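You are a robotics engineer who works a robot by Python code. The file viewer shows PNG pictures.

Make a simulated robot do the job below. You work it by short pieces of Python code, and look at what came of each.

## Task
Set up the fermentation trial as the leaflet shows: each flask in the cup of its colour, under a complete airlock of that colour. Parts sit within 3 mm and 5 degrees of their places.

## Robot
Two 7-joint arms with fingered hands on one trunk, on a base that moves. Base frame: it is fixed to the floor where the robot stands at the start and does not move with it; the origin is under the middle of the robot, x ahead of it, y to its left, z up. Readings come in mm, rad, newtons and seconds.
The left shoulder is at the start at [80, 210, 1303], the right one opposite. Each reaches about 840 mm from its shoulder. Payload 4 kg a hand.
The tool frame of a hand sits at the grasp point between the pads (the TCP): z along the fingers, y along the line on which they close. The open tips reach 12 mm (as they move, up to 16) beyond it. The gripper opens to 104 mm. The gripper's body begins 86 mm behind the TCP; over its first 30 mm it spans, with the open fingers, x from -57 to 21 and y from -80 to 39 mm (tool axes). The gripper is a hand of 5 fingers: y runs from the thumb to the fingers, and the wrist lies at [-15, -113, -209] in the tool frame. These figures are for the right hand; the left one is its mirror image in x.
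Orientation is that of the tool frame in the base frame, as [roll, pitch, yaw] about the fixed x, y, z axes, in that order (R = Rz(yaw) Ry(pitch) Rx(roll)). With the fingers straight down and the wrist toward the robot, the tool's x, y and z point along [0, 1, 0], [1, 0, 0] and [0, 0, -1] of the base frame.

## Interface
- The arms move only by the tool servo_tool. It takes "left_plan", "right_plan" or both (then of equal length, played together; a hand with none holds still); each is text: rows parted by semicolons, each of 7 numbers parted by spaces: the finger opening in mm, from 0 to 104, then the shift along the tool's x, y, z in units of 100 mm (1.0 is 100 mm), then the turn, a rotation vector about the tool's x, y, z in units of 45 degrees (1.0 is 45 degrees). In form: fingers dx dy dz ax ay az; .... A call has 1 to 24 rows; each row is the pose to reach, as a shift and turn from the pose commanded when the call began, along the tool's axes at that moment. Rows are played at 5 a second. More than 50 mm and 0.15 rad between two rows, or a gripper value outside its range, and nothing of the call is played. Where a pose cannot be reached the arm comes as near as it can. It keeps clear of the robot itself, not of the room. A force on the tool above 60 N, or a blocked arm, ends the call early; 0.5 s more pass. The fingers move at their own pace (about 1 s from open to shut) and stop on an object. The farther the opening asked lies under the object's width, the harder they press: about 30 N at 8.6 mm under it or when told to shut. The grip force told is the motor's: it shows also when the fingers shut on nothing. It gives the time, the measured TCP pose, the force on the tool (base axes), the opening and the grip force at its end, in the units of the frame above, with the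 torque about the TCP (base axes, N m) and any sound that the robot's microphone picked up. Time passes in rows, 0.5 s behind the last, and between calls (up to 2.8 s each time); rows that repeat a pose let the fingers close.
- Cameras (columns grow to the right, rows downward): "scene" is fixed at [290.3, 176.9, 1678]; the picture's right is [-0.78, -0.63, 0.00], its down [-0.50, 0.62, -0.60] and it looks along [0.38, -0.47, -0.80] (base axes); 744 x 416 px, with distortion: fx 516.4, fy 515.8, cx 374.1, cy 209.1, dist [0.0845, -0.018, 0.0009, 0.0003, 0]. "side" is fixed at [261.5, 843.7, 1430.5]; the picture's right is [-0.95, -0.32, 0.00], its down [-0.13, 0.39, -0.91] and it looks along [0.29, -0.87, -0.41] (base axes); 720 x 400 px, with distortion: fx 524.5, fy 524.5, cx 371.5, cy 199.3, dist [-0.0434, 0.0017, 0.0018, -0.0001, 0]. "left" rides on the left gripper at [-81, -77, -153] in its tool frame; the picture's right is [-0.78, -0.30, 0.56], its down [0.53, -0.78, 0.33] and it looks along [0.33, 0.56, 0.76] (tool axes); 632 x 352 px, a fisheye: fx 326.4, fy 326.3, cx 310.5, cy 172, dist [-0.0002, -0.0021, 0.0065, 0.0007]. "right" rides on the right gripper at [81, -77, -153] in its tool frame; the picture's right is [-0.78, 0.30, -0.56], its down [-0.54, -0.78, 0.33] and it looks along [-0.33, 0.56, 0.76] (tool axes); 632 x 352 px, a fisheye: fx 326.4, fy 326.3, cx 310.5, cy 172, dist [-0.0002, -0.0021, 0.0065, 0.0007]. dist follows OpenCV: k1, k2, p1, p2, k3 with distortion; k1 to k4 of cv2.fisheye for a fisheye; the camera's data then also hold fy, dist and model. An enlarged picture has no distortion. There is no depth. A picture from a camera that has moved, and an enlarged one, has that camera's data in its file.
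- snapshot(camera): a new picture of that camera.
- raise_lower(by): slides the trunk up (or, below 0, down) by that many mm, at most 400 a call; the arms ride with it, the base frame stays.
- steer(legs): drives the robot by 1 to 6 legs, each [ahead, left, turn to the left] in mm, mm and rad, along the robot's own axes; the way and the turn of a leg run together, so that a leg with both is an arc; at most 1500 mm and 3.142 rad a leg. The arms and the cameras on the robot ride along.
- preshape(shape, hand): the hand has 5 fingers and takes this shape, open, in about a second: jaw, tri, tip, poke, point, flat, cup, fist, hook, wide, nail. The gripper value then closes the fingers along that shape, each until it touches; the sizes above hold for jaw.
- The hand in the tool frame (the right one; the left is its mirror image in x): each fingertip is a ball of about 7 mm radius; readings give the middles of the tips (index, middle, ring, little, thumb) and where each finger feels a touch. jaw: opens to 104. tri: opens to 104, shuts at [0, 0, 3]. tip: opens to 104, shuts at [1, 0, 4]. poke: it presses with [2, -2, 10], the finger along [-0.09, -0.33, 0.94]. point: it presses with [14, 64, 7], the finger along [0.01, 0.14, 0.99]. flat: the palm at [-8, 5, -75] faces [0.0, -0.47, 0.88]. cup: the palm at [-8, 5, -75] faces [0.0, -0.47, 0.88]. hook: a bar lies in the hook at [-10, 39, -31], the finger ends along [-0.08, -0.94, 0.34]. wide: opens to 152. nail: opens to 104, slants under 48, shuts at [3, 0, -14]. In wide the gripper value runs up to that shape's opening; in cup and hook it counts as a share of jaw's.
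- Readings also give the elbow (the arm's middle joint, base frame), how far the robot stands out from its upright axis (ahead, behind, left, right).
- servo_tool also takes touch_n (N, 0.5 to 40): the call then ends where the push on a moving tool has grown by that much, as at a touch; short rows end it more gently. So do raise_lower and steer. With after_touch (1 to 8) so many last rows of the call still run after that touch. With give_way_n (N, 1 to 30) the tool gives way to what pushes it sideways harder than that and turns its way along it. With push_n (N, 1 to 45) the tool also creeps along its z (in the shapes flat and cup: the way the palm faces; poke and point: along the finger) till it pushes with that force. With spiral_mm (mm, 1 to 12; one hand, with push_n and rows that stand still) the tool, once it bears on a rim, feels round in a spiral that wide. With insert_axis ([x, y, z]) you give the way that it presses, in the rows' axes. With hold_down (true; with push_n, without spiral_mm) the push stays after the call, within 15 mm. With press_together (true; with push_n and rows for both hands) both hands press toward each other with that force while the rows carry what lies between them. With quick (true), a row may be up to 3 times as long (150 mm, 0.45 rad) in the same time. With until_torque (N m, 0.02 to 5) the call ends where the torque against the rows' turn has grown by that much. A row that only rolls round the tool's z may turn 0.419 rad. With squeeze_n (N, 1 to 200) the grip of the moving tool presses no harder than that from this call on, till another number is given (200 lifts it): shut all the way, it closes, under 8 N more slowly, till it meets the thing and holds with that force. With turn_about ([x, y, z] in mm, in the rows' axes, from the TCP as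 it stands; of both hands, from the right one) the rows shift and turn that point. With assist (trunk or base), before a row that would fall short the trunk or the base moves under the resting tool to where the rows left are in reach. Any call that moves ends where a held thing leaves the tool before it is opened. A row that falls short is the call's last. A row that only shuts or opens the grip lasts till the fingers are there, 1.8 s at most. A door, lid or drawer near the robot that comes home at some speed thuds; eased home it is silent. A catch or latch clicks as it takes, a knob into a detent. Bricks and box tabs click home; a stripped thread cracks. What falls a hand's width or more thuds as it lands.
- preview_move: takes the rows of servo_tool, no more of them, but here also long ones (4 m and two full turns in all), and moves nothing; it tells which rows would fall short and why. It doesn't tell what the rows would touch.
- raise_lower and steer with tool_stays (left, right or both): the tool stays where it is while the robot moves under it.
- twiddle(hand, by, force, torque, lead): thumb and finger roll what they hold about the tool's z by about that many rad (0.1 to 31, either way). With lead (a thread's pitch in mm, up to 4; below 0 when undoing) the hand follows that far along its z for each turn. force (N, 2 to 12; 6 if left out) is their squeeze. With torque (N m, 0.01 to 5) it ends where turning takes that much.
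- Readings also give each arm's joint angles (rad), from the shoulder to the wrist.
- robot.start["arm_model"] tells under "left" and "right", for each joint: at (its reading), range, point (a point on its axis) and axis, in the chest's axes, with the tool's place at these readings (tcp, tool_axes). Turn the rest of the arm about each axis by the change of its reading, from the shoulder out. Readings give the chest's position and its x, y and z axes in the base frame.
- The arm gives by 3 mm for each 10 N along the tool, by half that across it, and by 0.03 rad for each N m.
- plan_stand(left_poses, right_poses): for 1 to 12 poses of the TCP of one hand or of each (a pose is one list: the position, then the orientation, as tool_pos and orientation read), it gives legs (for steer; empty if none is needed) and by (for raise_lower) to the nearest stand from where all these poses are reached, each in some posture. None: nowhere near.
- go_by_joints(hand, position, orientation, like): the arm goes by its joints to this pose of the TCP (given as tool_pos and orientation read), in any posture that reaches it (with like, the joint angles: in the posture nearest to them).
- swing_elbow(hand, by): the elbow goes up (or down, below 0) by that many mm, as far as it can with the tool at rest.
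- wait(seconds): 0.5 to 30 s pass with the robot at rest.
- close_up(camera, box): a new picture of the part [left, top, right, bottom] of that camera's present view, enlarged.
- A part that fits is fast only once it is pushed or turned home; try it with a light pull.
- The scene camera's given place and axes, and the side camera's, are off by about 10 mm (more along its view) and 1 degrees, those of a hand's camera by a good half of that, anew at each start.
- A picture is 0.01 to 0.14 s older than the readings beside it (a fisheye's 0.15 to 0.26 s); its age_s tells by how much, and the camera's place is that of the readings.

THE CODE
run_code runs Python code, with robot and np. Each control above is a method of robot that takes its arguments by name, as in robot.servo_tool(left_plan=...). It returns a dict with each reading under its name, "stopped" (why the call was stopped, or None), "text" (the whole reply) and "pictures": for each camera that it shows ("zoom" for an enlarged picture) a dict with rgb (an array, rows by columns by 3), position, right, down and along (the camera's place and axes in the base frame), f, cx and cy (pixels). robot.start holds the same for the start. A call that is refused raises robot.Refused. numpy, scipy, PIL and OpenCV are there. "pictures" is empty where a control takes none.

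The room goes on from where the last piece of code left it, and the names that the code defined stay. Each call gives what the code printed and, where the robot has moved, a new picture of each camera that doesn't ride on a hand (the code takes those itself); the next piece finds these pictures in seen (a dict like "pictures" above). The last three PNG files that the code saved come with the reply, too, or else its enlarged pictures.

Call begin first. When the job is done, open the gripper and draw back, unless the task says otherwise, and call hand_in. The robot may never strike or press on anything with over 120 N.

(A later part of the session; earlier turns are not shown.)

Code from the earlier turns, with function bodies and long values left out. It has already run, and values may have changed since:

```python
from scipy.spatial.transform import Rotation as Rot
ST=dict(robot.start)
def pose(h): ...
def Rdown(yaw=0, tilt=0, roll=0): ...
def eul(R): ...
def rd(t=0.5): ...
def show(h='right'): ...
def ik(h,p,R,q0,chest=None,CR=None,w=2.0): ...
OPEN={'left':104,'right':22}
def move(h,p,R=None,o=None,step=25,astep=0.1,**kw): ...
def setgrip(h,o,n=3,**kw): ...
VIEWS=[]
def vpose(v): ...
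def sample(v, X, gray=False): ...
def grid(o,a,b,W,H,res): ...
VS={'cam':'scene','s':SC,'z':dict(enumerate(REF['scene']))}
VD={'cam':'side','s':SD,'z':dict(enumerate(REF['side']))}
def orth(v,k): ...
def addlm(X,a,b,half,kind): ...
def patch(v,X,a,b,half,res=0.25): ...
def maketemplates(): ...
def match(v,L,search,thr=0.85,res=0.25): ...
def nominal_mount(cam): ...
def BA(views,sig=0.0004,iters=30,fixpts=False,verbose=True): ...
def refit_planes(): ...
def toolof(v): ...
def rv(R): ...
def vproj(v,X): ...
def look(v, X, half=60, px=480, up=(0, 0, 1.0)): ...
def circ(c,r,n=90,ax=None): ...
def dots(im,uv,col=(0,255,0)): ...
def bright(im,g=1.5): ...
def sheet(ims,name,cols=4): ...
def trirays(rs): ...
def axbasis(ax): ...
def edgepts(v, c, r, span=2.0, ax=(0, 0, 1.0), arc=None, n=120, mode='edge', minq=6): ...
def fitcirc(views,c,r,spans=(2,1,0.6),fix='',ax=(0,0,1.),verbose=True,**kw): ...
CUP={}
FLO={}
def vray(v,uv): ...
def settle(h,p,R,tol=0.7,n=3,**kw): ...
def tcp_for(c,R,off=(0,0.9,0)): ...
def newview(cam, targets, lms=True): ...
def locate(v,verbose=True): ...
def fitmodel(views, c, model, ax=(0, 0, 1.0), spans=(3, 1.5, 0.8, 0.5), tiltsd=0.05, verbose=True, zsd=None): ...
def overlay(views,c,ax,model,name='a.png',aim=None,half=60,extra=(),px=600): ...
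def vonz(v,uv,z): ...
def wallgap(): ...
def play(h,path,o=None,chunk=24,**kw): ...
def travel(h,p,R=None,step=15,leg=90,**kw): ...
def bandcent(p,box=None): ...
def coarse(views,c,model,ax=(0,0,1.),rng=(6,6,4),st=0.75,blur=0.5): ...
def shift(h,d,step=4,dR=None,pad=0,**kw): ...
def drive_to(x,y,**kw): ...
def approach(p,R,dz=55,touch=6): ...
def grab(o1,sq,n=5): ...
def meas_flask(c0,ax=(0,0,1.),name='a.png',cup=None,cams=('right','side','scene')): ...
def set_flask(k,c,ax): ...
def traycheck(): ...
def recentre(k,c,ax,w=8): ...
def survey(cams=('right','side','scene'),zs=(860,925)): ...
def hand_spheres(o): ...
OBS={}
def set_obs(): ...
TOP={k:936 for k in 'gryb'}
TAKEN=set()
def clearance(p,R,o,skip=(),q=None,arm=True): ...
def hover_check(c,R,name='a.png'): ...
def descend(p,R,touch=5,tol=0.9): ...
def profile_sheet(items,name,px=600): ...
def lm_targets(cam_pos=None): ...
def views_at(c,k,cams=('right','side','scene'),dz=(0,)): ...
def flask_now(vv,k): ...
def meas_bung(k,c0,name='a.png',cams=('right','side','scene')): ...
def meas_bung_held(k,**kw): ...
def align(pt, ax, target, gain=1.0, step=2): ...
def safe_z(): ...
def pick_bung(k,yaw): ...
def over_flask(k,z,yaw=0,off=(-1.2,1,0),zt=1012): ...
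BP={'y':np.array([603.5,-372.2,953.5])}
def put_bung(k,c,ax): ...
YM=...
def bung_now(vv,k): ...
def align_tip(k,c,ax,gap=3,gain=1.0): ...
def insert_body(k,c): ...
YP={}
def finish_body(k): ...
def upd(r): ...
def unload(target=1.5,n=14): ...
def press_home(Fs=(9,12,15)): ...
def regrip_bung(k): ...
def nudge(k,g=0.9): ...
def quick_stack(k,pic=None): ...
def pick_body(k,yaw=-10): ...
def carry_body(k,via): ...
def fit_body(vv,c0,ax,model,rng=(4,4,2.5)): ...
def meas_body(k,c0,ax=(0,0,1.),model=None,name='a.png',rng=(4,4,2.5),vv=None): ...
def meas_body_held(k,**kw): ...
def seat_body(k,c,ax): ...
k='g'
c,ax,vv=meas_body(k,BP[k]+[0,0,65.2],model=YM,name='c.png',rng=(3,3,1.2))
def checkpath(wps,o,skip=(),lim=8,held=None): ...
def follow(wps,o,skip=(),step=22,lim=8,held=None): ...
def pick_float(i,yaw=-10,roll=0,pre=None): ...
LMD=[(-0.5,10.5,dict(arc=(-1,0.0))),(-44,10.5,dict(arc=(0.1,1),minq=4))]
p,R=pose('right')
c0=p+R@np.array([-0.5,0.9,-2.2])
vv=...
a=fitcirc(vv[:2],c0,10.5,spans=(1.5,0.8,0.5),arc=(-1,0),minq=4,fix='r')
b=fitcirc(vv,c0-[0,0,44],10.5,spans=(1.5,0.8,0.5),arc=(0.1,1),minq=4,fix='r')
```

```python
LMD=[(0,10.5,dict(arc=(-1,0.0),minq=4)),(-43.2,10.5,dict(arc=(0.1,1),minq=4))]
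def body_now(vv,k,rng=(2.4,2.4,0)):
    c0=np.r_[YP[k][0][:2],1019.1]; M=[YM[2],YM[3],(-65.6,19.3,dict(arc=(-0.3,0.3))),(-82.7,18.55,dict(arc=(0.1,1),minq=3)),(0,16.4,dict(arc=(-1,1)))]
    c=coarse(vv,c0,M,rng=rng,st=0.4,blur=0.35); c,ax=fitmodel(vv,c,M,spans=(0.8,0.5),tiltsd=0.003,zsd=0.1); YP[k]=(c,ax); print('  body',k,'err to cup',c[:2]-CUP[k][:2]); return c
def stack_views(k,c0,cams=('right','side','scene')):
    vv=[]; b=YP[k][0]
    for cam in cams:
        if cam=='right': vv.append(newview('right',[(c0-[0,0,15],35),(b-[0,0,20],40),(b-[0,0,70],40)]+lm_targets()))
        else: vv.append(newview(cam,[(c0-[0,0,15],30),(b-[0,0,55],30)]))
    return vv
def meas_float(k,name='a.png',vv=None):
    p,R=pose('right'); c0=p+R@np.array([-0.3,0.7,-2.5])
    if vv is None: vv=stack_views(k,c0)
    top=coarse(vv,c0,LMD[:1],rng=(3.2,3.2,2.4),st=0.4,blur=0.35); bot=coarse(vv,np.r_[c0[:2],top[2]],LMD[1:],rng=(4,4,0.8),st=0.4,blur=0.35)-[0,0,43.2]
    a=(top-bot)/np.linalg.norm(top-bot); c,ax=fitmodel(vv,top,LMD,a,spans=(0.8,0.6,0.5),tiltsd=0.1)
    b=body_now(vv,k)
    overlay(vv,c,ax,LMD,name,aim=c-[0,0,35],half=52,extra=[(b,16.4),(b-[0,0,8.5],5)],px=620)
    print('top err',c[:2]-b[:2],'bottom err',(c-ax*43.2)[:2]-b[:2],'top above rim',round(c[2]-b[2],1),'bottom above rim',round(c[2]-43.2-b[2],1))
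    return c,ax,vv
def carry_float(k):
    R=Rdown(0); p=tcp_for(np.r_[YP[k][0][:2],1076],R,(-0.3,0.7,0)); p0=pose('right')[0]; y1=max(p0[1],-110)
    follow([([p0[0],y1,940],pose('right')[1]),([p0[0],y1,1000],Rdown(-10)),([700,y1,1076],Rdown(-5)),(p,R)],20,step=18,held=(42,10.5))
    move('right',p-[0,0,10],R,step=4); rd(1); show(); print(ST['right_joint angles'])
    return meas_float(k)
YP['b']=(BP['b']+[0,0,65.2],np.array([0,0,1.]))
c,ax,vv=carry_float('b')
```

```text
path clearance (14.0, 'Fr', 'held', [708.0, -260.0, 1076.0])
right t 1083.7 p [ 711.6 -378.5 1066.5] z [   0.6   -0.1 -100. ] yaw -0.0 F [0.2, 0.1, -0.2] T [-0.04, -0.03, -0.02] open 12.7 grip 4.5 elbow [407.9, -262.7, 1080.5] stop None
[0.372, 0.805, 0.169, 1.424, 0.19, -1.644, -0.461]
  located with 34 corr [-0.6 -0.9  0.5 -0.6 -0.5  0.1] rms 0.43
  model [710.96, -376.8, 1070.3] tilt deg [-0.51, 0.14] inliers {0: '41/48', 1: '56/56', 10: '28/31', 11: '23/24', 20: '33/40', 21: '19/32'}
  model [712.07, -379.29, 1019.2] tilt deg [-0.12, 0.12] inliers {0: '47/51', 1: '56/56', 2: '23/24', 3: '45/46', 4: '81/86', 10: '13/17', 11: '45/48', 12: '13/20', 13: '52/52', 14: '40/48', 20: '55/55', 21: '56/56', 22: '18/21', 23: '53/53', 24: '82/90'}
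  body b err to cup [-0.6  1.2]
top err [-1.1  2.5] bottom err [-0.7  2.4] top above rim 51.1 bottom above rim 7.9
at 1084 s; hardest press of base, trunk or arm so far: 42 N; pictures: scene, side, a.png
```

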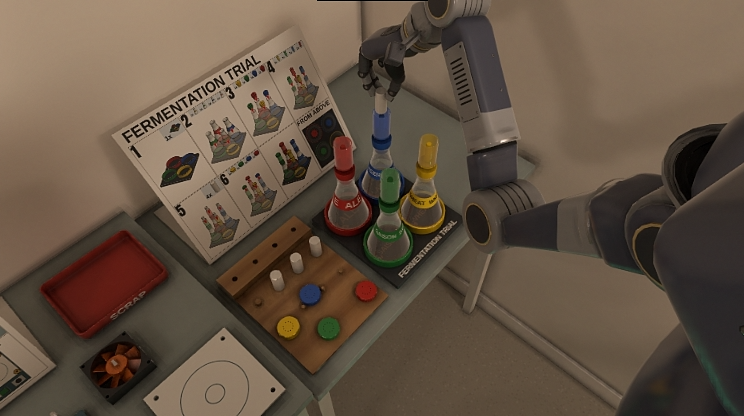

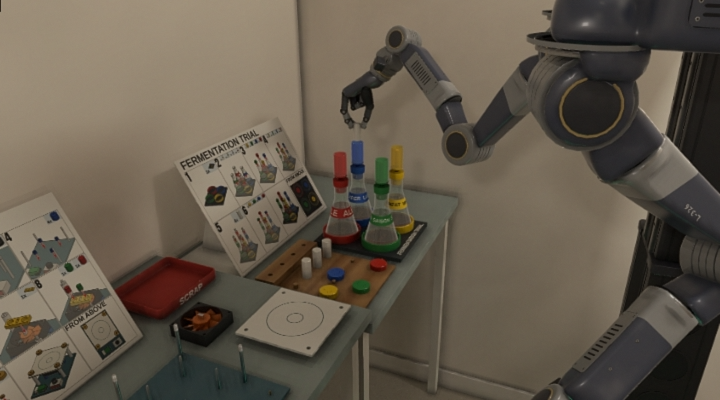

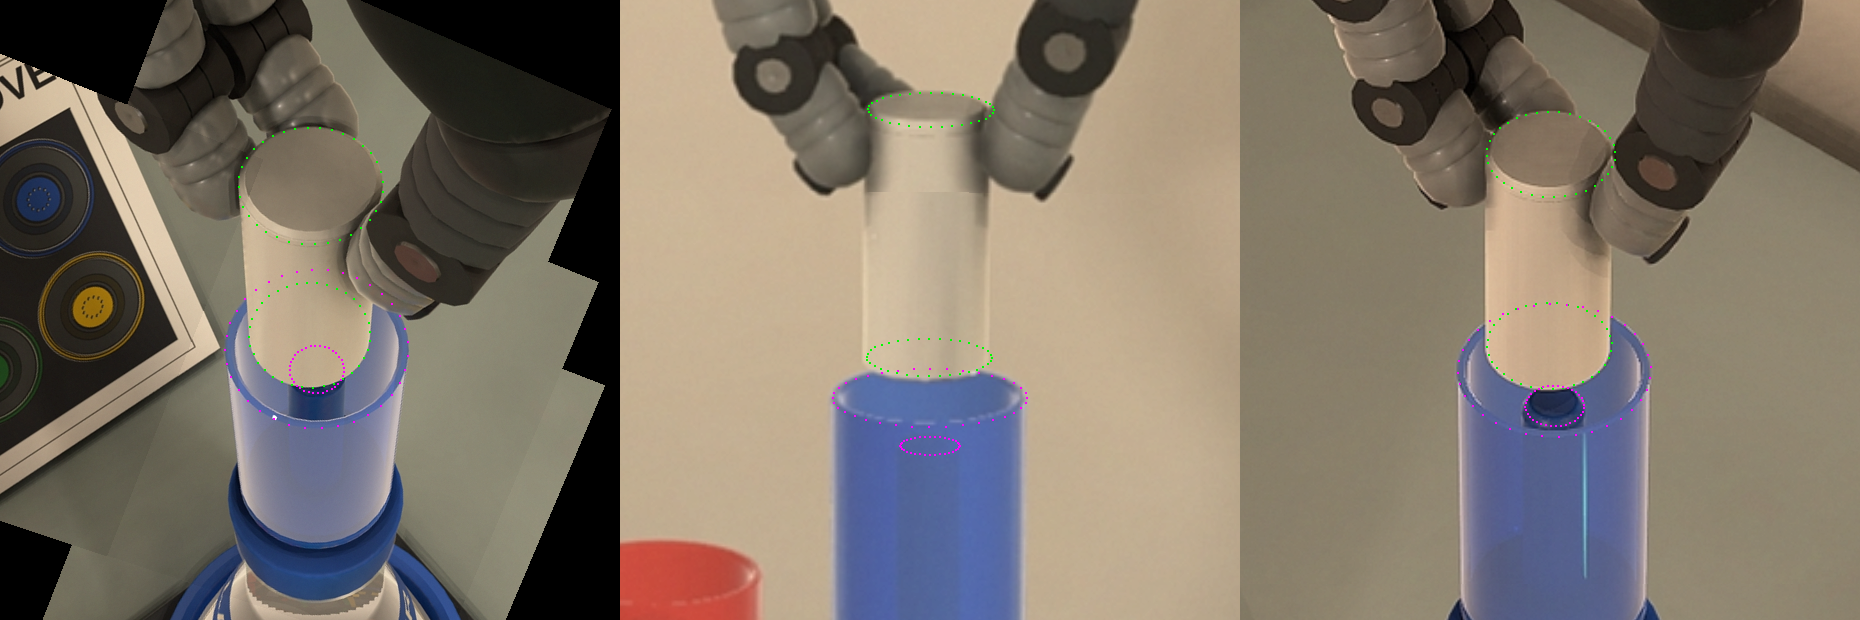

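```python
import inspect
show()
print(c,ax)
print(YP)
print(LMD)
```

```text
right t 1083.7 p [ 711.6 -378.5 1066.5] z [   0.6   -0.1 -100. ] yaw -0.0 F [0.2, 0.1, -0.2] T [-0.04, -0.03, -0.02] open 12.7 grip 4.5 elbow [407.9, -262.7, 1080.5] stop None
[ 711.  -376.8 1070.3] [-0.  0.  1.]
{'b': (array([ 712.1, -379.3, 1019.2]), array([-0.,  0.,  1.])), 'r': (array([ 719.9, -277. , 1019. ]), array([0., 0., 1.])), 'y': (array([ 602.7, -373.1, 1019.2]), array([-0.,  0.,  1.])), 'g': (array([ 610.1, -268.9, 1019.2]), array([-0.,  0.,  1.]))}
[(0, 10.5, {'arc': (-1, 0.0), 'minq': 4}), (-43.2, 10.5, {'arc': (0.1, 1), 'minq': 4})]
at 1084 s; hardest press of base, trunk or arm so far: 42 N; pictures: none, as the robot has not moved
```

```python
b=YP['b'][0]
align(c-ax*43.2,ax,np.array([b[0],b[1],1022.0]))
c,ax,vv=meas_float('b')
```

```text
  located with 32 corr [ 0.9  0.3  0.3 -1.   0.7 -1.5] rms 0.24
  model [712.13, -377.41, 1065.17] tilt deg [0.26, 1.11] inliers {0: '27/35', 1: '57/57', 10: '43/49', 11: '8/10', 20: '46/54', 21: '11/16'}
  model [712.28, -379.35, 1019.09] tilt deg [-0.08, 0.12] inliers {0: '46/50', 1: '56/56', 2: '24/24', 3: '44/47', 4: '85/87', 10: '12/28', 11: '38/41', 12: '16/20', 13: '47/47', 14: '48/50', 20: '55/55', 21: '54/56', 22: '18/22', 23: '53/53', 24: '84/86'}
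  body b err to cup [-0.3  1.2]
top err [-0.2  1.9] bottom err [-0.4  1.1] top above rim 46.1 bottom above rim 2.9
at 1085 s; hardest press of base, trunk or arm so far: 42 N; pictures: scene, side, a.png
```

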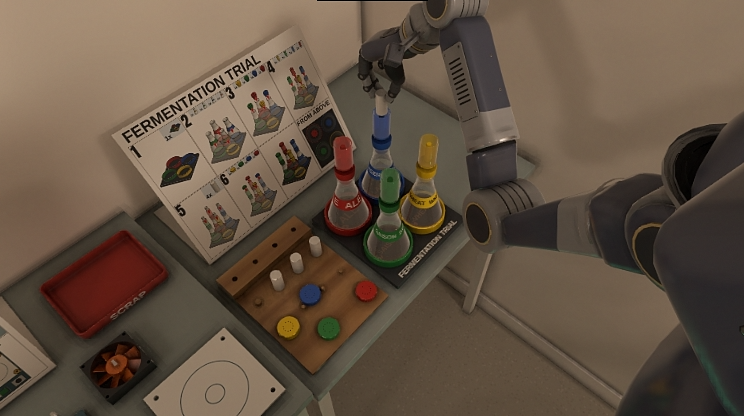

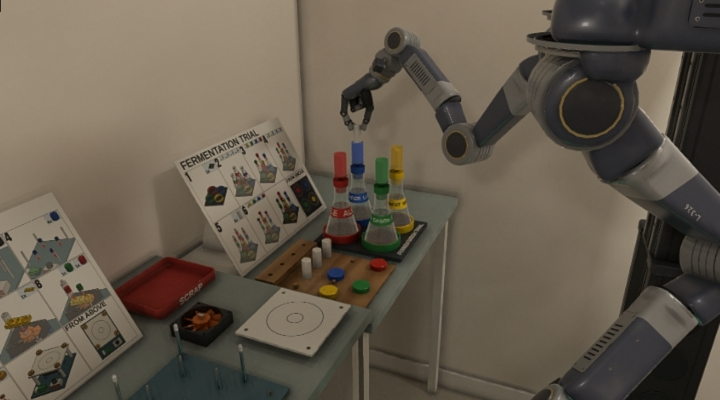

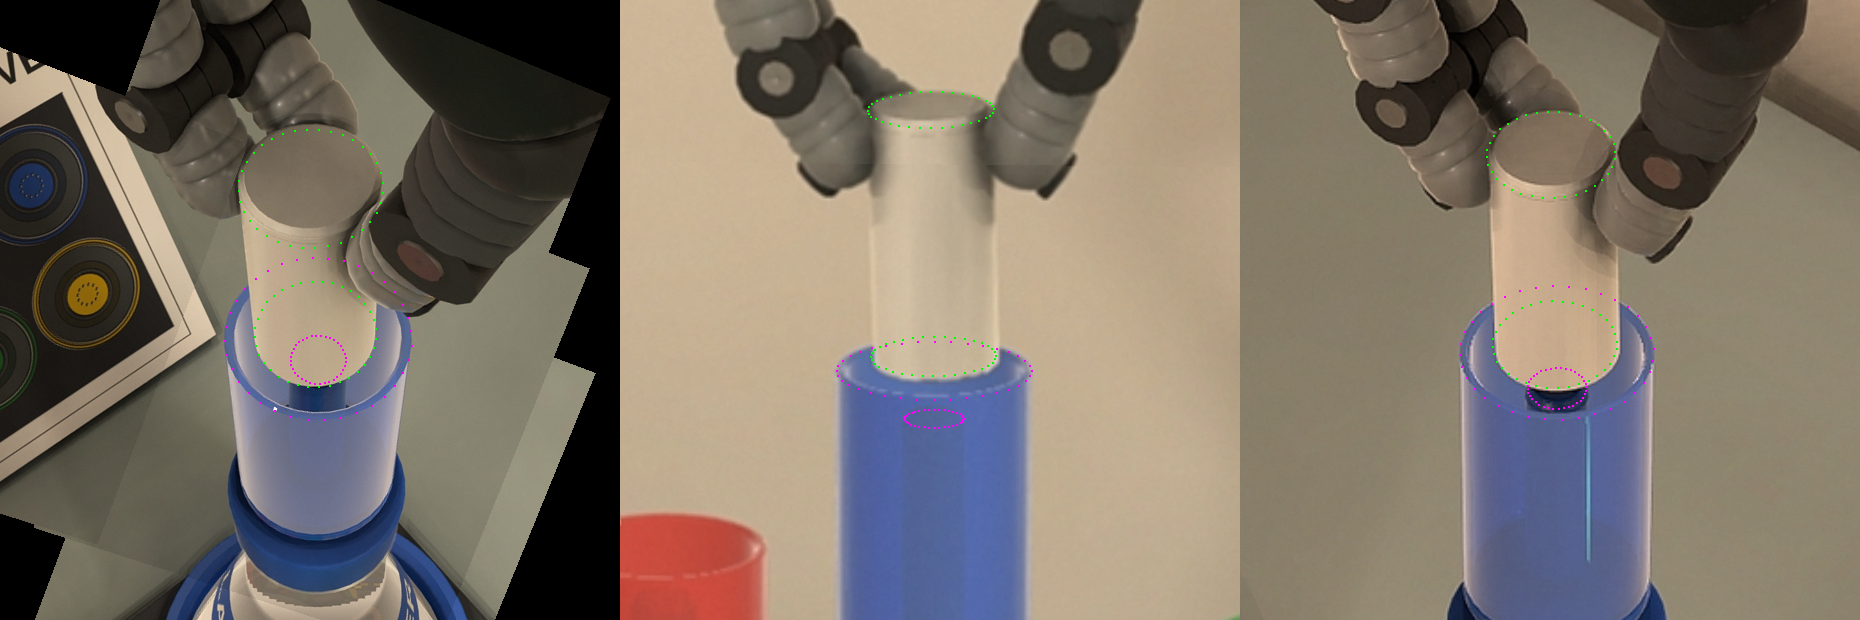

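```python
b=YP['b'][0]
align(c-ax*43.2,ax,np.array([b[0],b[1],1018.0]),gain=0.7)
show()
r=shift('right',[0,0,-14],step=2,touch_n=2); print(r['stopped']); rd(); show()
c,ax,vv=meas_float('b')
```

```text
right t 1086.9 p [ 712.4 -381.7 1056.2] z [  -0.4    2.  -100. ] yaw -0.0 F [-0.5, 0.0, -0.9] T [0.04, 0.0, 0.03] open 14.3 grip 4.8 elbow [405.3, -264.7, 1083.4] stop None
None
right t 1089.7 p [ 712.3 -380.9 1042.9] z [  -0.3    1.7 -100. ] yaw -0.0 F [0.0, -0.2, 0.1] T [0.02, 0.0, 0.01] open 13.6 grip 5.3 elbow [399.2, -263.6, 1074.0] stop None
  located with 26 corr [-0.1 -0.4  0.1 -0.5 -0.4 -0.1] rms 0.3
  model [711.93, -378.66, 1046.8] tilt deg [-0.68, 1.34] inliers {0: '38/48', 1: '42/45', 10: '35/36', 11: '7/9', 20: '39/45', 21: '31/46'}
  model [712.08, -379.27, 1019.23] tilt deg [-0.09, 0.13] inliers {0: '48/51', 1: '56/57', 2: '22/22', 3: '45/47', 4: '61/70', 10: '16/18', 11: '45/48', 12: '12/19', 13: '52/53', 14: '40/49', 20: '56/56', 21: '53/55', 22: '18/21', 23: '53/53', 24: '53/56'}
  body b err to cup [-0.5  1.3]
top err [-0.1  0.6] bottom err [ 0.4 -0.4] top above rim 27.6 bottom above rim -15.6
at 1090 s; hardest press of base, trunk or arm so far: 42 N; pictures: scene, side, a.png
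```

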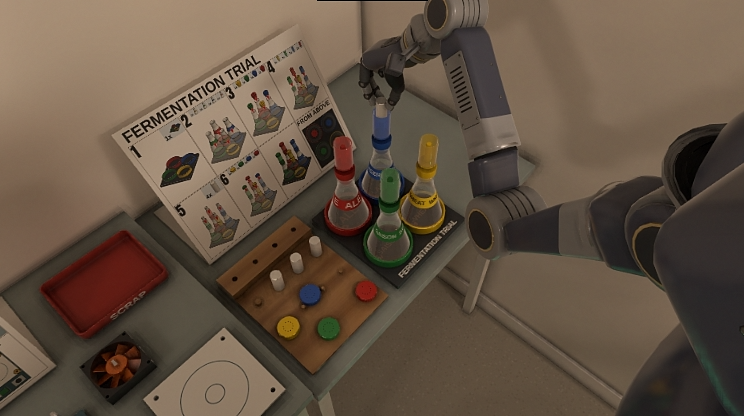

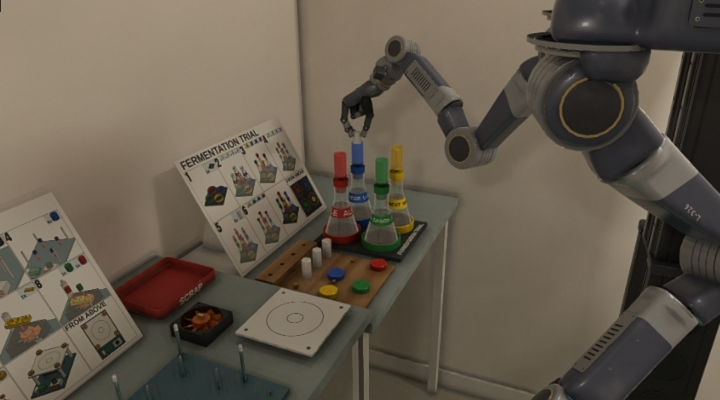

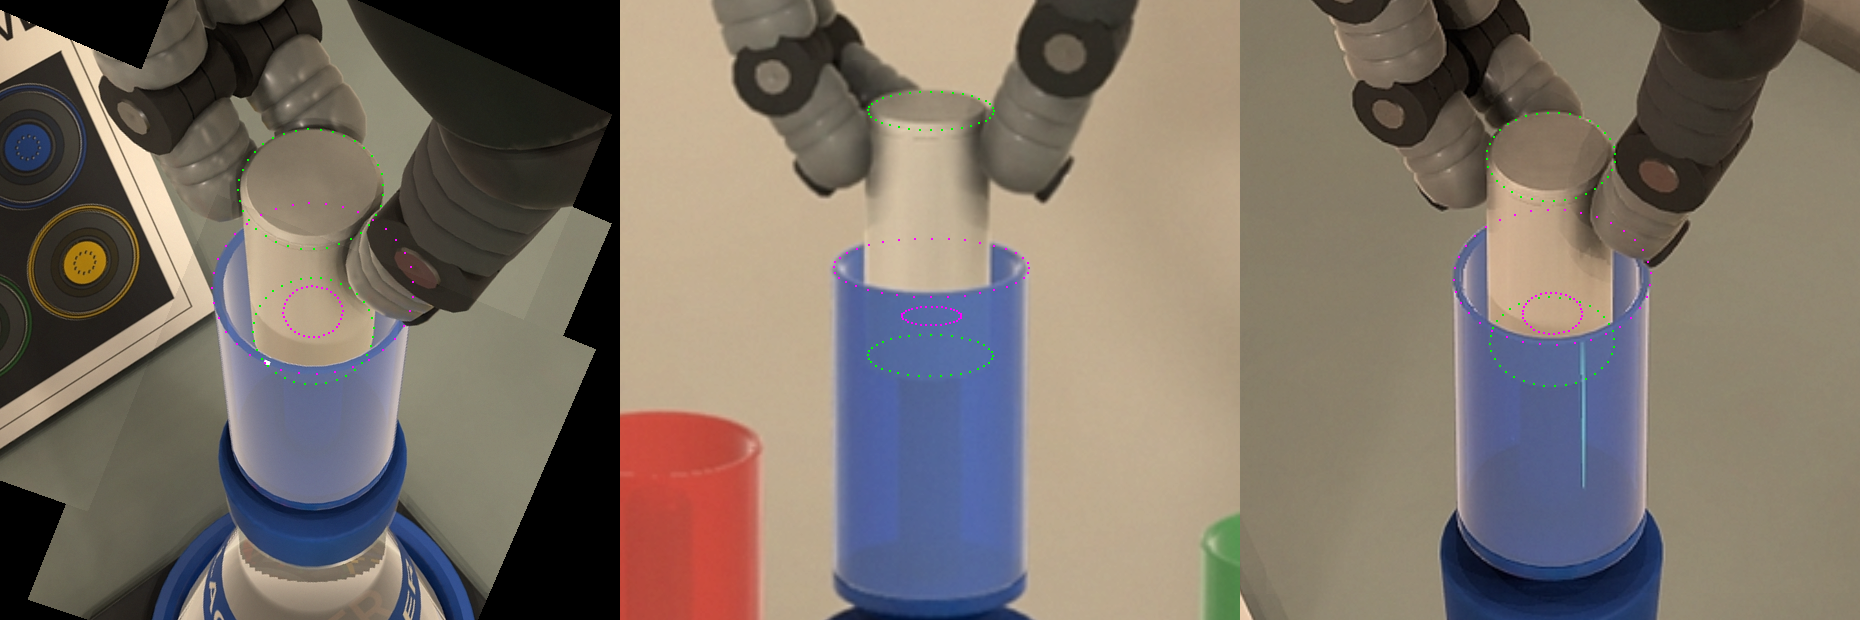

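```python
r=shift('right',[0,0,-12.5],step=1.5,touch_n=1.5); print(r['stopped']); rd(); show(); print(ST['right_fingertips'])
p,R=pose('right')
vv=[newview('side',[(YP['b'][0],30)])]
sheet([look(vv[0],YP['b'][0],half=40,px=600)],'a.png',cols=1)
```

```text
None
right t 1092.6 p [ 712.2 -382.7 1030.9] z [  -0.3    1.7 -100. ] yaw -0.0 F [-0.1, 0.2, -0.1] T [0.0, 0.05, -0.01] open 13.6 grip 5.1 elbow [396.6, -257.4, 1070.0] stop None
[[9.3, 12.6, 3.9], [-9.4, 10.2, 2.7], [-25.4, -5.4, -64.7], [-36.7, -6.5, -69.4], [0.1, -16.0, 3.0]]
Traceback (most recent call last):
  File "code106", line 4, in <module>
    sheet([look(vv[0],YP['b'][0],half=40,px=600)],'a.png',cols=1)
    ~~~~~^^^^^^^^^^^^^^^^^^^^^^^^^^^^^^^^^^^^^^^^^^^^^^^^^^^^^^^^
  File "code20", line 27, in sheet
    def sheet(ims,name,cols=4): montage([{'rgb':i} for i in ims],name,cols)
                                ~~~~~~~^^^^^^^^^^^^^^^^^^^^^^^^^^^^^^^^^^^^
  File "code2", line 7, in montage
    h,w=ps[0]['rgb'].shape[:2]
        ^^^^^^^^^^^^^^^^^^
AttributeError: 'tuple' object has no attribute 'shape'
at 1093 s; hardest press of base, trunk or arm so far: 42 N; pictures: scene, side, 1861_zoom.png
```

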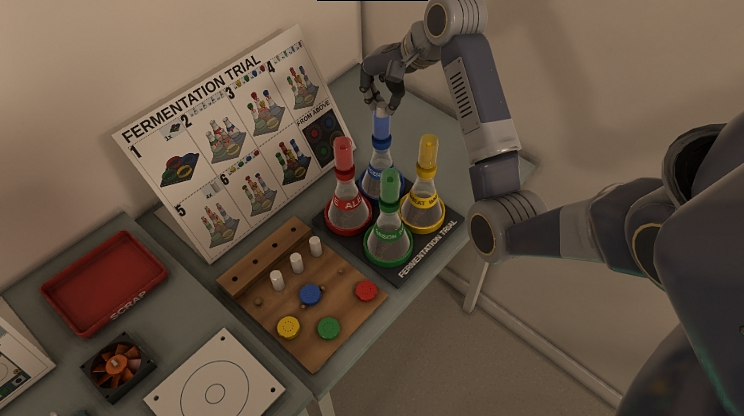

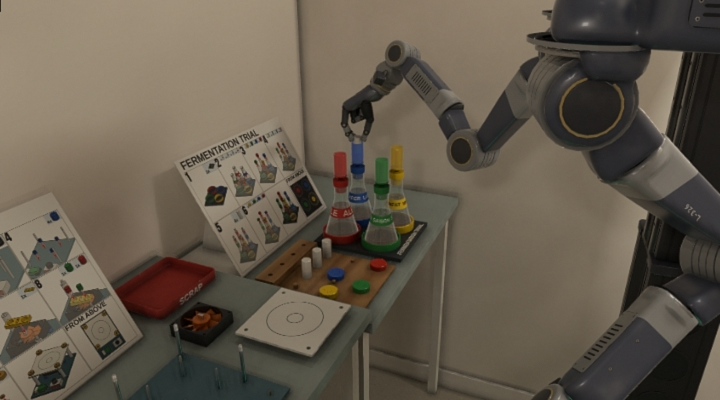

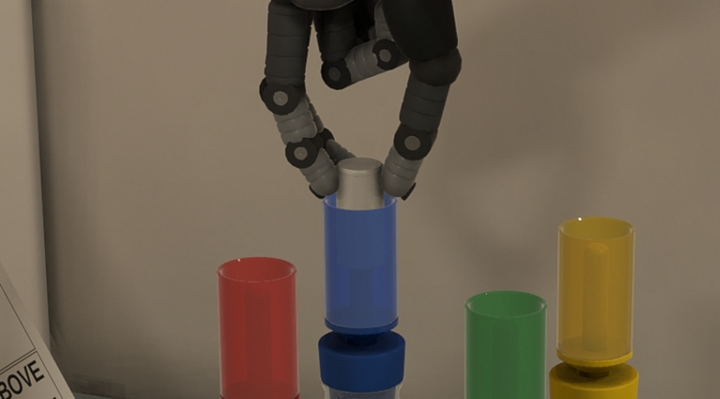

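```python
shift('right',[0,1.5,0],step=0.5); rd(); show()
setgrip('right',32,5); rd(); show()
shift('right',[0,0,30],step=5); rd(); show()
k='b'; b=YP[k][0]
vv=stack_views(k,b+[0,0,5])
b=body_now(vv,k)
overlay(vv,b-[0,0,7],np.array([0,0,1.]),LMD[:1],'a.png',aim=b-[0,0,20],half=42,extra=[(b,16.4)],px=620)
```

```text
right t 1094.2 p [ 712.7 -381.1 1030.1] z [  -0.3    1.7 -100. ] yaw -0.0 F [0.2, 1.1, 0.1] T [-0.02, -0.01, -0.01] open 12.3 grip 5.0 elbow [393.8, -259.2, 1065.9] stop None
right t 1096.7 p [ 712.7 -381.2 1030.2] z [  -0.3    1.5 -100. ] yaw -0.0 F [0.4, 0.8, 0.3] T [-0.01, -0.02, 0.01] open 30.6 grip 0.0 elbow [393.8, -259.2, 1065.9] stop None
right t 1099.1 p [ 713.2 -380.7 1060.5] z [  -0.3    1.5 -100. ] yaw -0.0 F [-0.2, -0.1, 0.1] T [0.02, -0.02, 0.02] open 30.6 grip 0.0 elbow [409.0, -266.1, 1079.6] stop None
  located with 33 corr [-0.5 -0.3  0.8  0.5  0.5 -0.5] rms 0.28
  model [712.09, -379.19, 1019.26] tilt deg [-0.13, 0.17] inliers {0: '46/49', 1: '56/56', 2: '22/22', 3: '43/45', 4: '106/110', 10: '21/28', 11: '37/40', 12: '12/20', 13: '32/32', 14: '58/62', 20: '55/55', 21: '56/56', 22: '19/22', 23: '55/55', 24: '99/100'}
  body b err to cup [-0.5  1.3]
at 1099 s; hardest press of base, trunk or arm so far: 42 N; pictures: scene, side, a.png
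```

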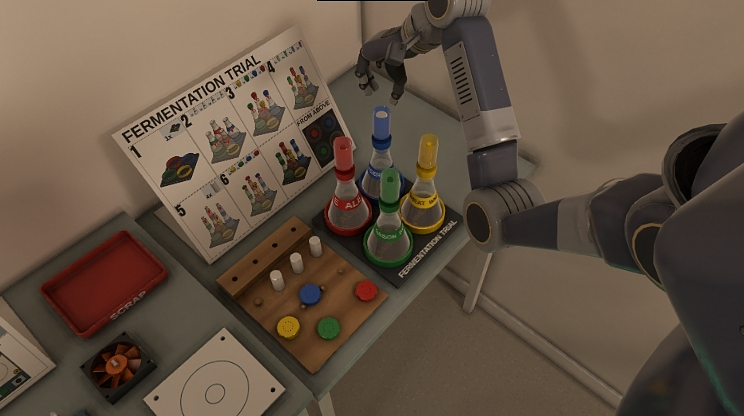

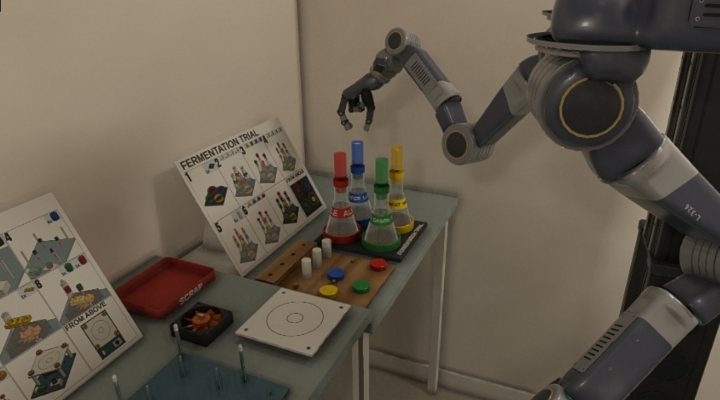

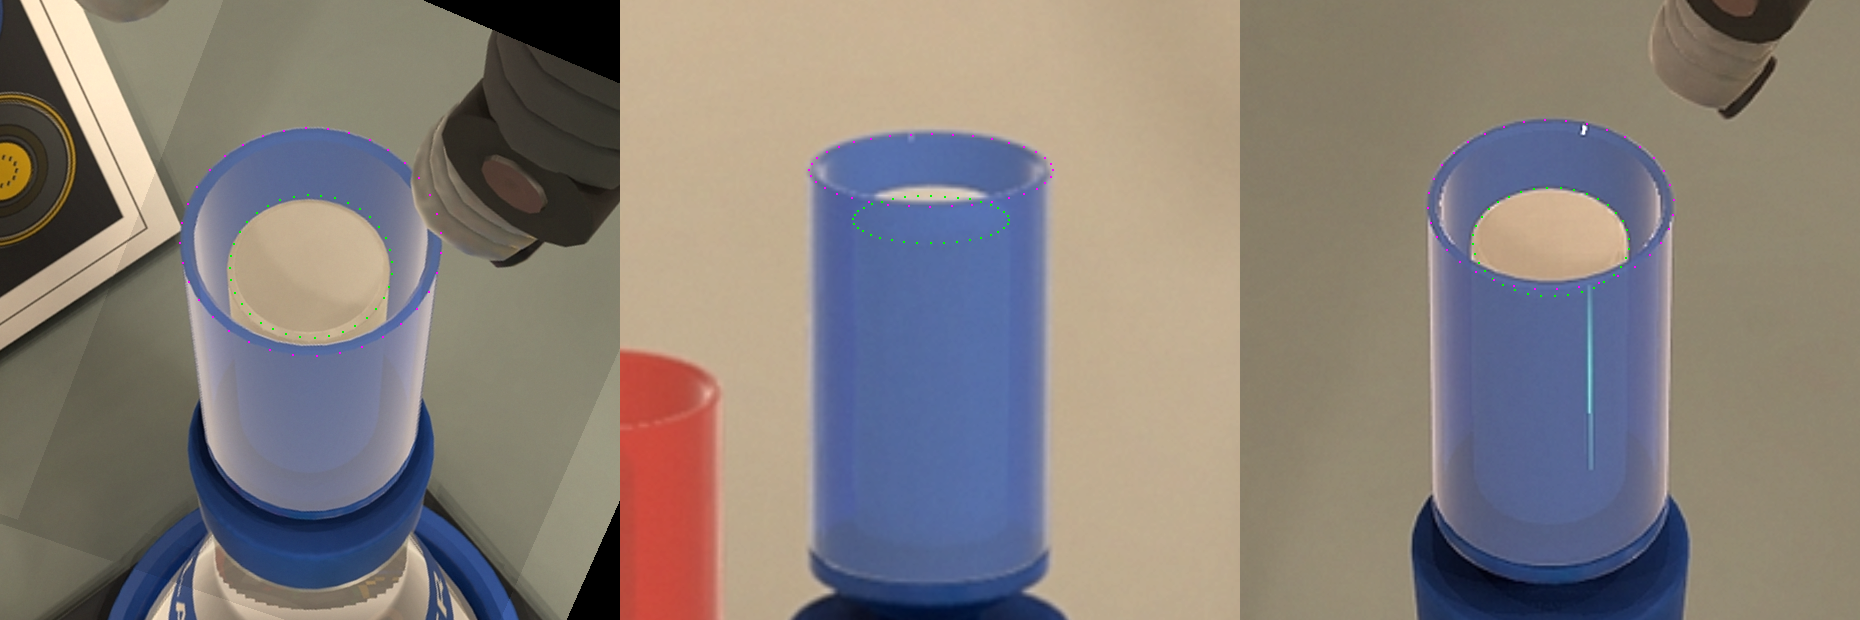

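```python
def float_in(vv,k):
    b=YP[k][0]
    M=[(0,10.5,dict(arc=(-1,0.0),minq=4))]
    top=coarse(vv,b-[0,0,6.5],M,rng=(2.4,2.4,3.2),st=0.4,blur=0.35)
    c,ax=fitmodel(vv,top,M,spans=(0.8,0.6,0.5),tiltsd=0.003)
    print('  float',k,'rel body',c-b); return c
fc=float_in(vv,'b'); FL0={'b':fc}
shift('right',[0,0,30],step=6)
r=robot.preshape(shape='poke',hand='right'); upd(r); show(); print(ST['right_fingertips']); print(OPEN)
```

```text
model [711.12, -377.86, 1013.64] tilt deg [0.01, 0.01] inliers {0: '60/60', 10: '14/25', 20: '60/60'}
  float b rel body [-1.   1.3 -5.6]
right t 1102.4 p [ 712.2 -379.3 1089.8] z [  -0.3    1.5 -100. ] yaw -0.0 F [-0.6, 0.0, 0.0] T [0.03, 0.02, 0.02] open 0.1 grip 0.0 elbow [419.4, -270.6, 1094.2] stop None
[[1.9, 6.4, 4.4], [-9.1, -4.3, -44.9], [-25.2, -7.0, -51.1], [-39.4, -7.9, -56.2], [11.4, 1.2, -38.4]]
{'left': 30, 'right': 32}
at 1102 s; hardest press of base, trunk or arm so far: 42 N; pictures: scene, side
```

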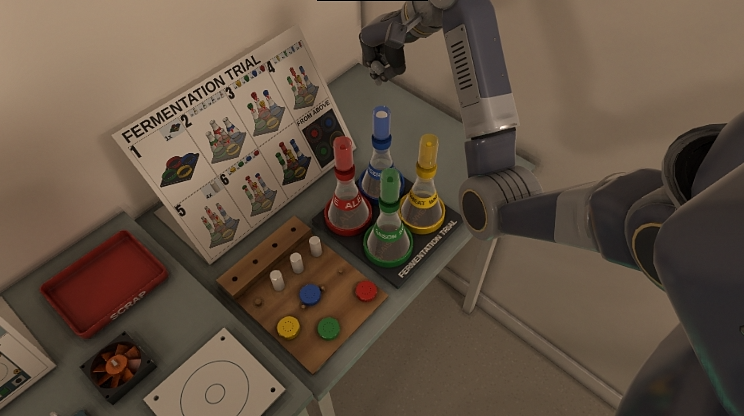

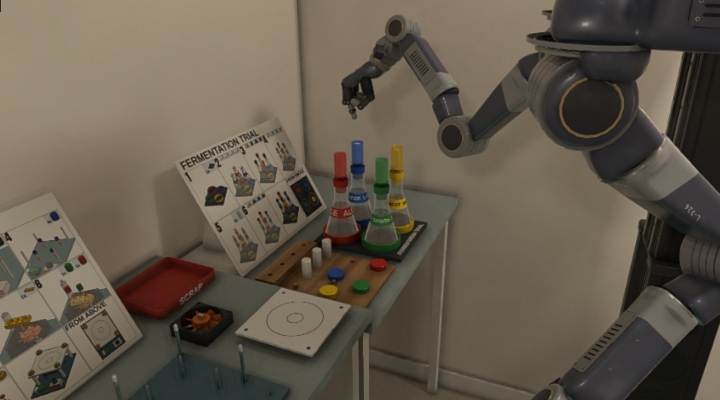

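```python
OPEN['right']=0
def poke_to(k,z=1034,yaw=0):
    R=Rdown(yaw); b=YP[k][0]; tip=np.array(ST['right_fingertips'][0])-[0,1.5,0]
    p=np.r_[b[:2],z]-R@tip
    move('right',p,R,step=8); settle('right',p,R,tol=0.6,n=2); rd(); show(); print('tip centre',pose('right')[0]+pose('right')[1]@np.array(ST['right_fingertips'][0]))
poke_to('b')
r=shift('right',[0,0,-16],step=1,touch_n=2.5); rd(); show(); print('tip centre',pose('right')[0]+pose('right')[1]@np.array(ST['right_fingertips'][0]), ST.get('right_touch'))
vv=stack_views('b',YP['b'][0])
b=YP['b'][0]
overlay(vv,FL0['b'],np.array([0,0,1.]),LMD[:1],'a.png',aim=b-[0,0,5],half=42,extra=[(b,16.4)],px=620)
```

```text
right t 1106.0 p [ 707.9 -380.8 1038.2] z [   0.4    0.4 -100. ] yaw 0.0 F [0.0, 0.8, -0.1] T [-0.03, -0.03, 0.0] open 0.1 grip 0.0 elbow [393.5, -260.2, 1065.4] stop None
tip centre [ 708.6 -379.4 1035.6]
STOPPED stopped in row 17 (right hand): the force on the tool changed by as much as was asked; the commanded pose now lies on the row's line, as far along as the tool got
right t 1110.5 p [ 708.2 -381.6 1025.1] z [   0.4    0.4 -100. ] yaw 0.0 F [-0.1, 0.1, 0.3] T [0.02, 0.03, -0.03] open 0.1 grip 0.0 elbow [390.0, -257.2, 1062.7] stop None
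tip centre [ 708.8 -380.  1021.7] [[5.2, 2.5, 10.7], None, None, None, None]
  located with 17 corr [ 0.2 -0.4 -0.7 -0.7  0.7 -0.1] rms 0.47
at 1111 s; hardest press of base, trunk or arm so far: 42 N; pictures: scene, side, a.png
```

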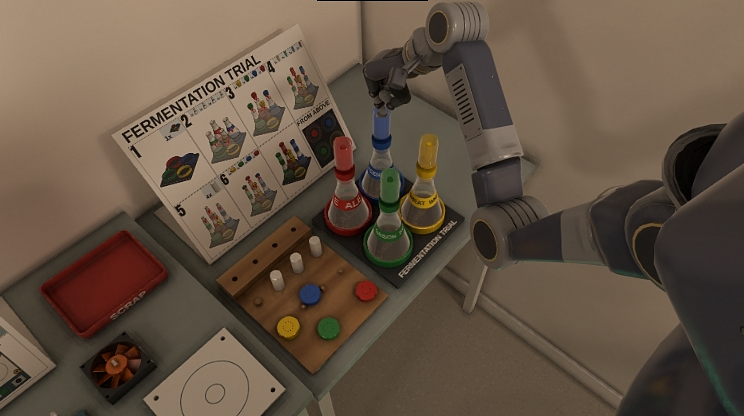

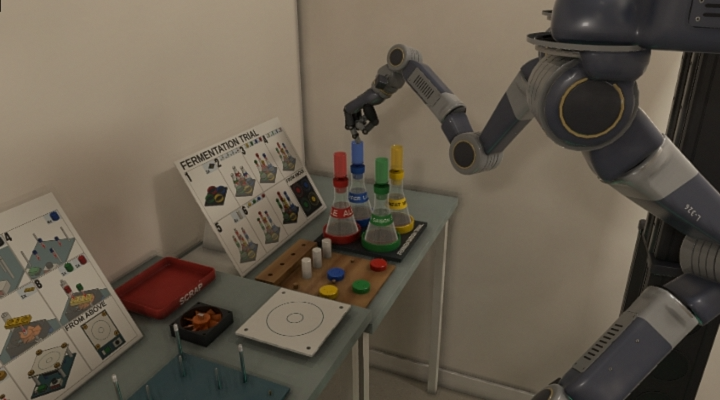

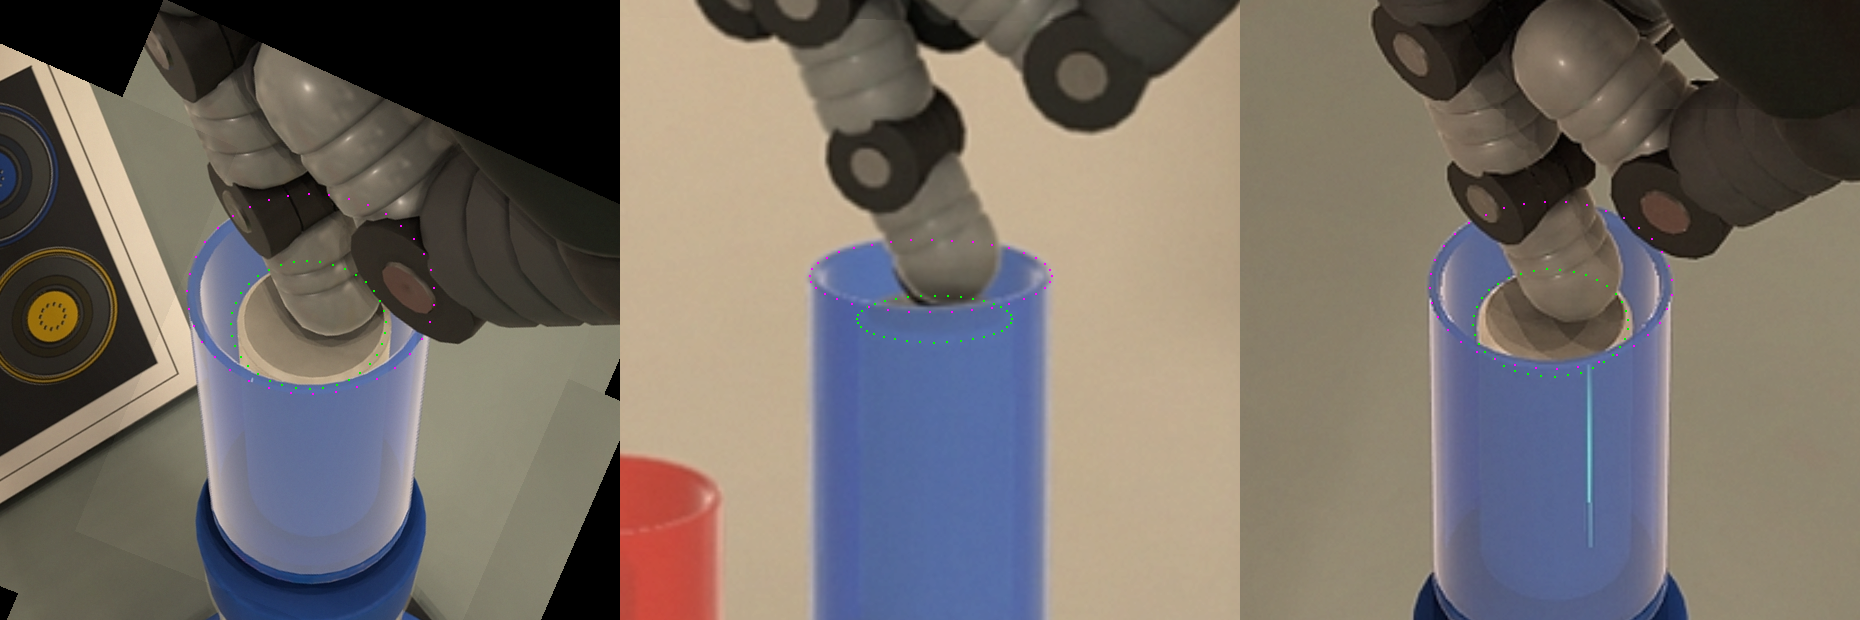

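```python
def tipc(): return pose('right')[0]+pose('right')[1]@np.array(ST['right_fingertips'][0])
for i in range(7):
    r=shift('right',[0,0,-1.5],step=0.5); rd(); f=ST['right_mean force']; print(i,tipc(),f,ST.get('right_touch')[0])
    if f[2]>9.5 or np.hypot(f[0],f[1])>2.5: break
unload(); shift('right',[0,0,35],step=5); rd(); show()
vv=stack_views('b',YP['b'][0]); b=body_now(vv,'b'); fc=float_in(vv,'b')
overlay(vv,fc,np.array([0,0,1.]),LMD[:1],'a.png',aim=b-[0,0,20],half=42,extra=[(b,16.4)],px=620)
```

```text
0 [ 706.3 -378.  1022.3] [0.33, -0.28, 0.32] [4.6, 2.9, 10.9]
1 [ 710.4 -378.6 1020.7] [-0.31, -0.03, 3.67] [5.2, 4.5, 10.5]
2 [ 708.9 -378.3 1020.3] [-0.63, -1.51, 7.6] [5.0, 4.2, 11.2]
3 [ 709.8 -378.5 1019.7] [-1.1, -0.13, 9.02] [5.5, 4.1, 10.6]
4 [ 708.1 -379.5 1021.7] [-0.04, 0.28, 10.7] [4.3, 3.2, 10.1]
right t 1126.8 p [ 707.8 -379.1 1059.4] z [   0.5    0.7 -100. ] yaw 0.1 F [0.2, -0.3, 0.5] T [-0.02, -0.02, -0.03] open 0.1 grip 0.1 elbow [401.4, -264.0, 1075.1] stop None
  located with 32 corr [-0.2 -1.1  0.  -0.3 -1.6  0.7] rms 0.34
  model [712.25, -379.21, 1019.18] tilt deg [-0.1, 0.16] inliers {0: '47/51', 1: '56/56', 2: '24/24', 3: '45/48', 4: '107/110', 10: '21/27', 11: '40/43', 12: '12/19', 13: '38/38', 14: '52/60', 20: '56/56', 21: '56/56', 22: '17/21', 23: '53/53', 24: '95/98'}
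  body b err to cup [-0.4  1.3]
  model [712.1, -378.69, 1013.3] tilt deg [-0.01, 0.0] inliers {0: '60/60', 10: '20/24', 20: '60/60'}
  float b rel body [-0.1  0.5 -5.9]
at 1127 s; hardest press of base, trunk or arm so far: 42 N; pictures: scene, side, a.png
```

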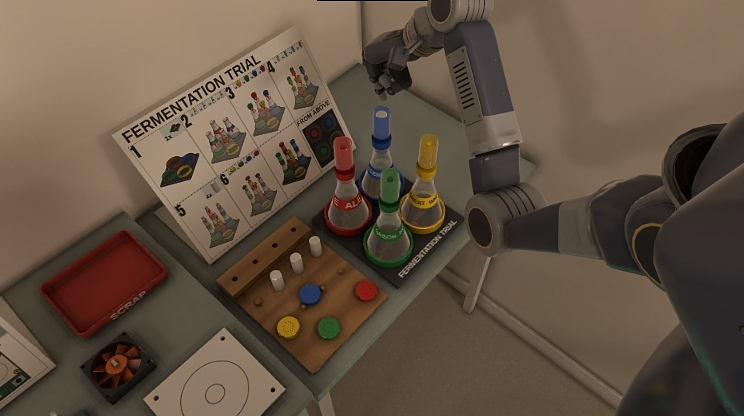

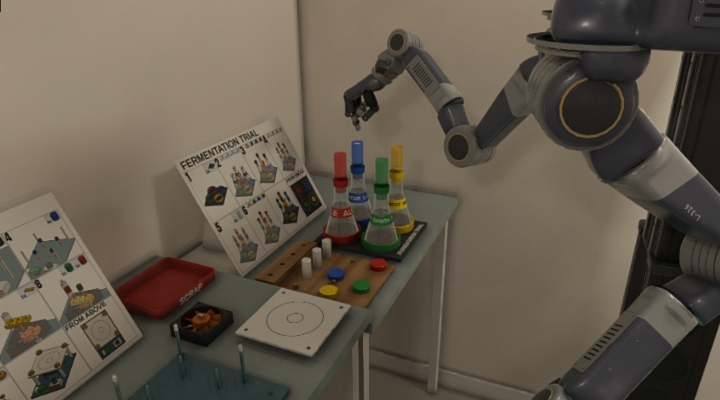

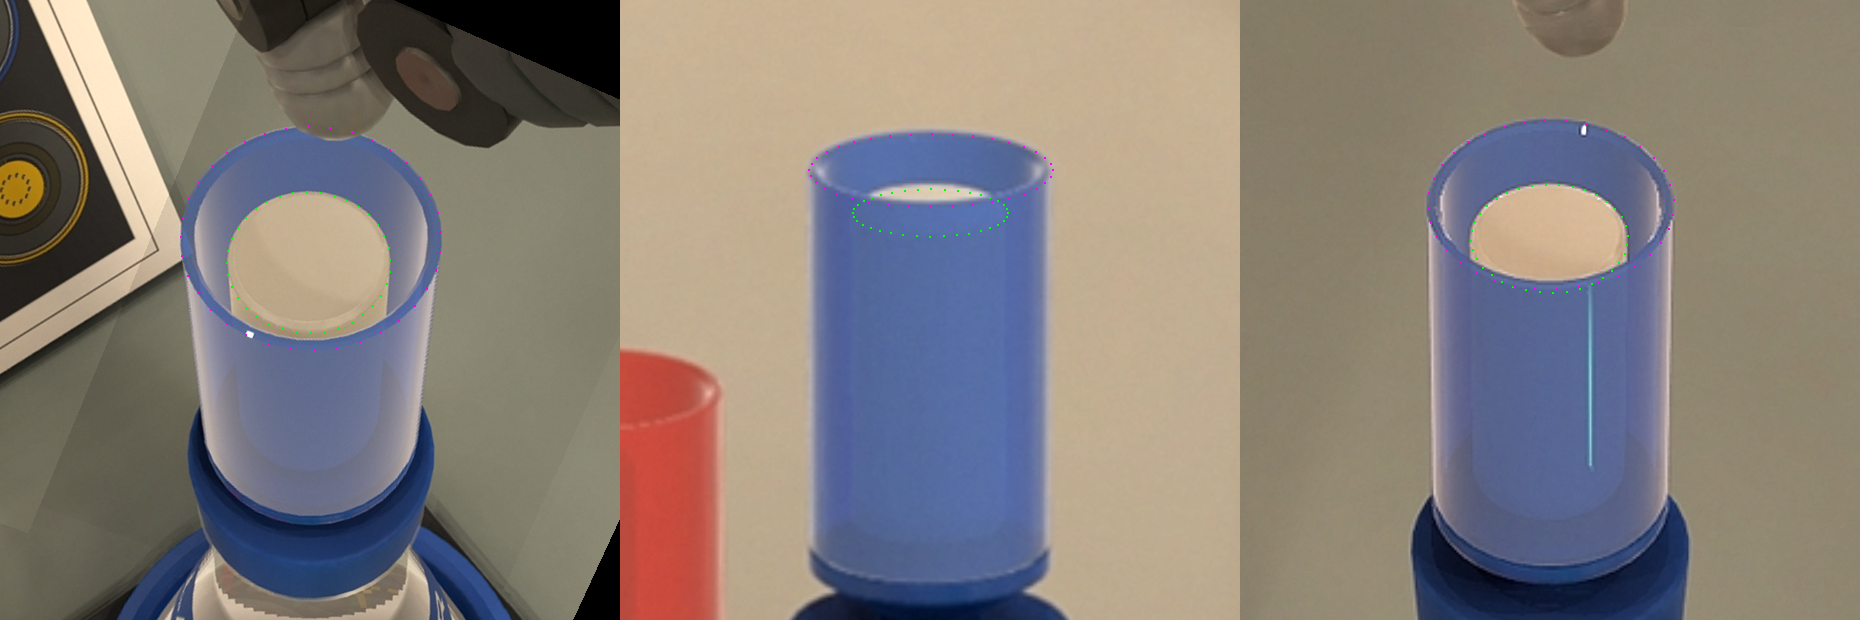

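```python
shift('right',[0,0,20],step=6)
r=robot.preshape(shape='tri',hand='right'); upd(r); setgrip('right',50,4); show()
pick_float(1,yaw=-10)
c,ax,vv=carry_float('y')
```

```text
right t 1131.4 p [ 709.  -381.6 1079.1] z [   0.5    0.7 -100. ] yaw 0.1 F [-0.1, -0.4, 0.2] T [-0.03, 0.02, -0.04] open 49.7 grip 0.1 elbow [412.0, -268.7, 1085.8] stop None
path clearance (42.8, 'Fr', 'hand12', [700.0, -239.0, 1073.0])
path clearance (26.1, 'flo1', 'hand12', [725.0, -73.0, 866.0])
([(27.8, 'flo2', 'hand12'), (28.5, 'capb', 'hand24'), (47.4, 'capy', 'hand24')], 'ik 0 q [-0.24, 0.45, -0.11, 1.11, -0.3, -1.01, 0.61] elbow [327.0, -168.0, 1023.0]')
right t 1148.2 p [722.4 -70.8 830.7] z [  -0.2    0.5 -100. ] yaw -9.9 F [-0.8, -0.5, -0.2] T [-0.04, 0.02, 0.03] open 39.2 grip 0.0 elbow [321.4, -169.5, 1020.8] stop None
  err [-2.2  2.4 -0.1]
[0.8 0.9 1.2]
grab open 13.2 grip 4.5 touch [[5.6, 5.5, 3.2], [-7.8, 7.0, 3.6], None, None, [-0.6, -11.4, 1.6]] tips [[8.5, 10.5, 2.8], [-9.0, 11.9, 4.5], [-0.2, -17.2, 3.4]] F [-0.4, 0.0, -0.8]
right t 1156.9 p [725.7 -72.4 891.3] z [  -0.3   -0.8 -100. ] yaw -10.2 F [0.2, 0.2, -0.3] T [-0.05, -0.03, 0.0] open 13.8 grip 5.4 elbow [338.1, -166.9, 1027.5] stop None
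path clearance (14.0, 'Fg', 'held', [640.0, -257.0, 1076.0])
OFF by [-2.9 -1.1  3.2] 0.008
right t 1169.9 p [ 602.4 -372.4 1065.8] z [  -0.1   -0.3 -100. ] yaw 0.0 F [-0.7, 0.4, 0.5] T [-0.01, 0.01, -0.01] open 13.8 grip 4.4 elbow [355.8, -252.9, 1041.6] stop None
[0.426, 0.586, 0.244, 1.831, 0.262, -1.869, -0.525]
  located with 35 corr [-0.  -0.1 -0.1 -0.8  0.8  0.4] rms 0.3
  model [602.3, -376.12, 1066.61] tilt deg [1.22, -4.14] inliers {0: '46/50', 1: '56/56', 10: '7/9', 11: '47/47', 20: '38/49', 21: '56/56'}
  model [602.86, -373.26, 1019.07] tilt deg [-0.02, 0.15] inliers {0: '54/55', 1: '50/52', 2: '21/24', 3: '40/44', 4: '90/93', 10: '19/24', 11: '27/28', 12: '8/11', 13: '47/48', 14: '33/40', 20: '56/56', 21: '47/49', 22: '17/21', 23: '41/42', 24: '85/90'}
  body y err to cup [-0.2 -0.8]
top err [-0.6 -2.9] bottom err [-1.5  0.3] top above rim 47.5 bottom above rim 4.3
at 1170 s; hardest press of base, trunk or arm so far: 42 N; pictures: scene, side, a.png
```

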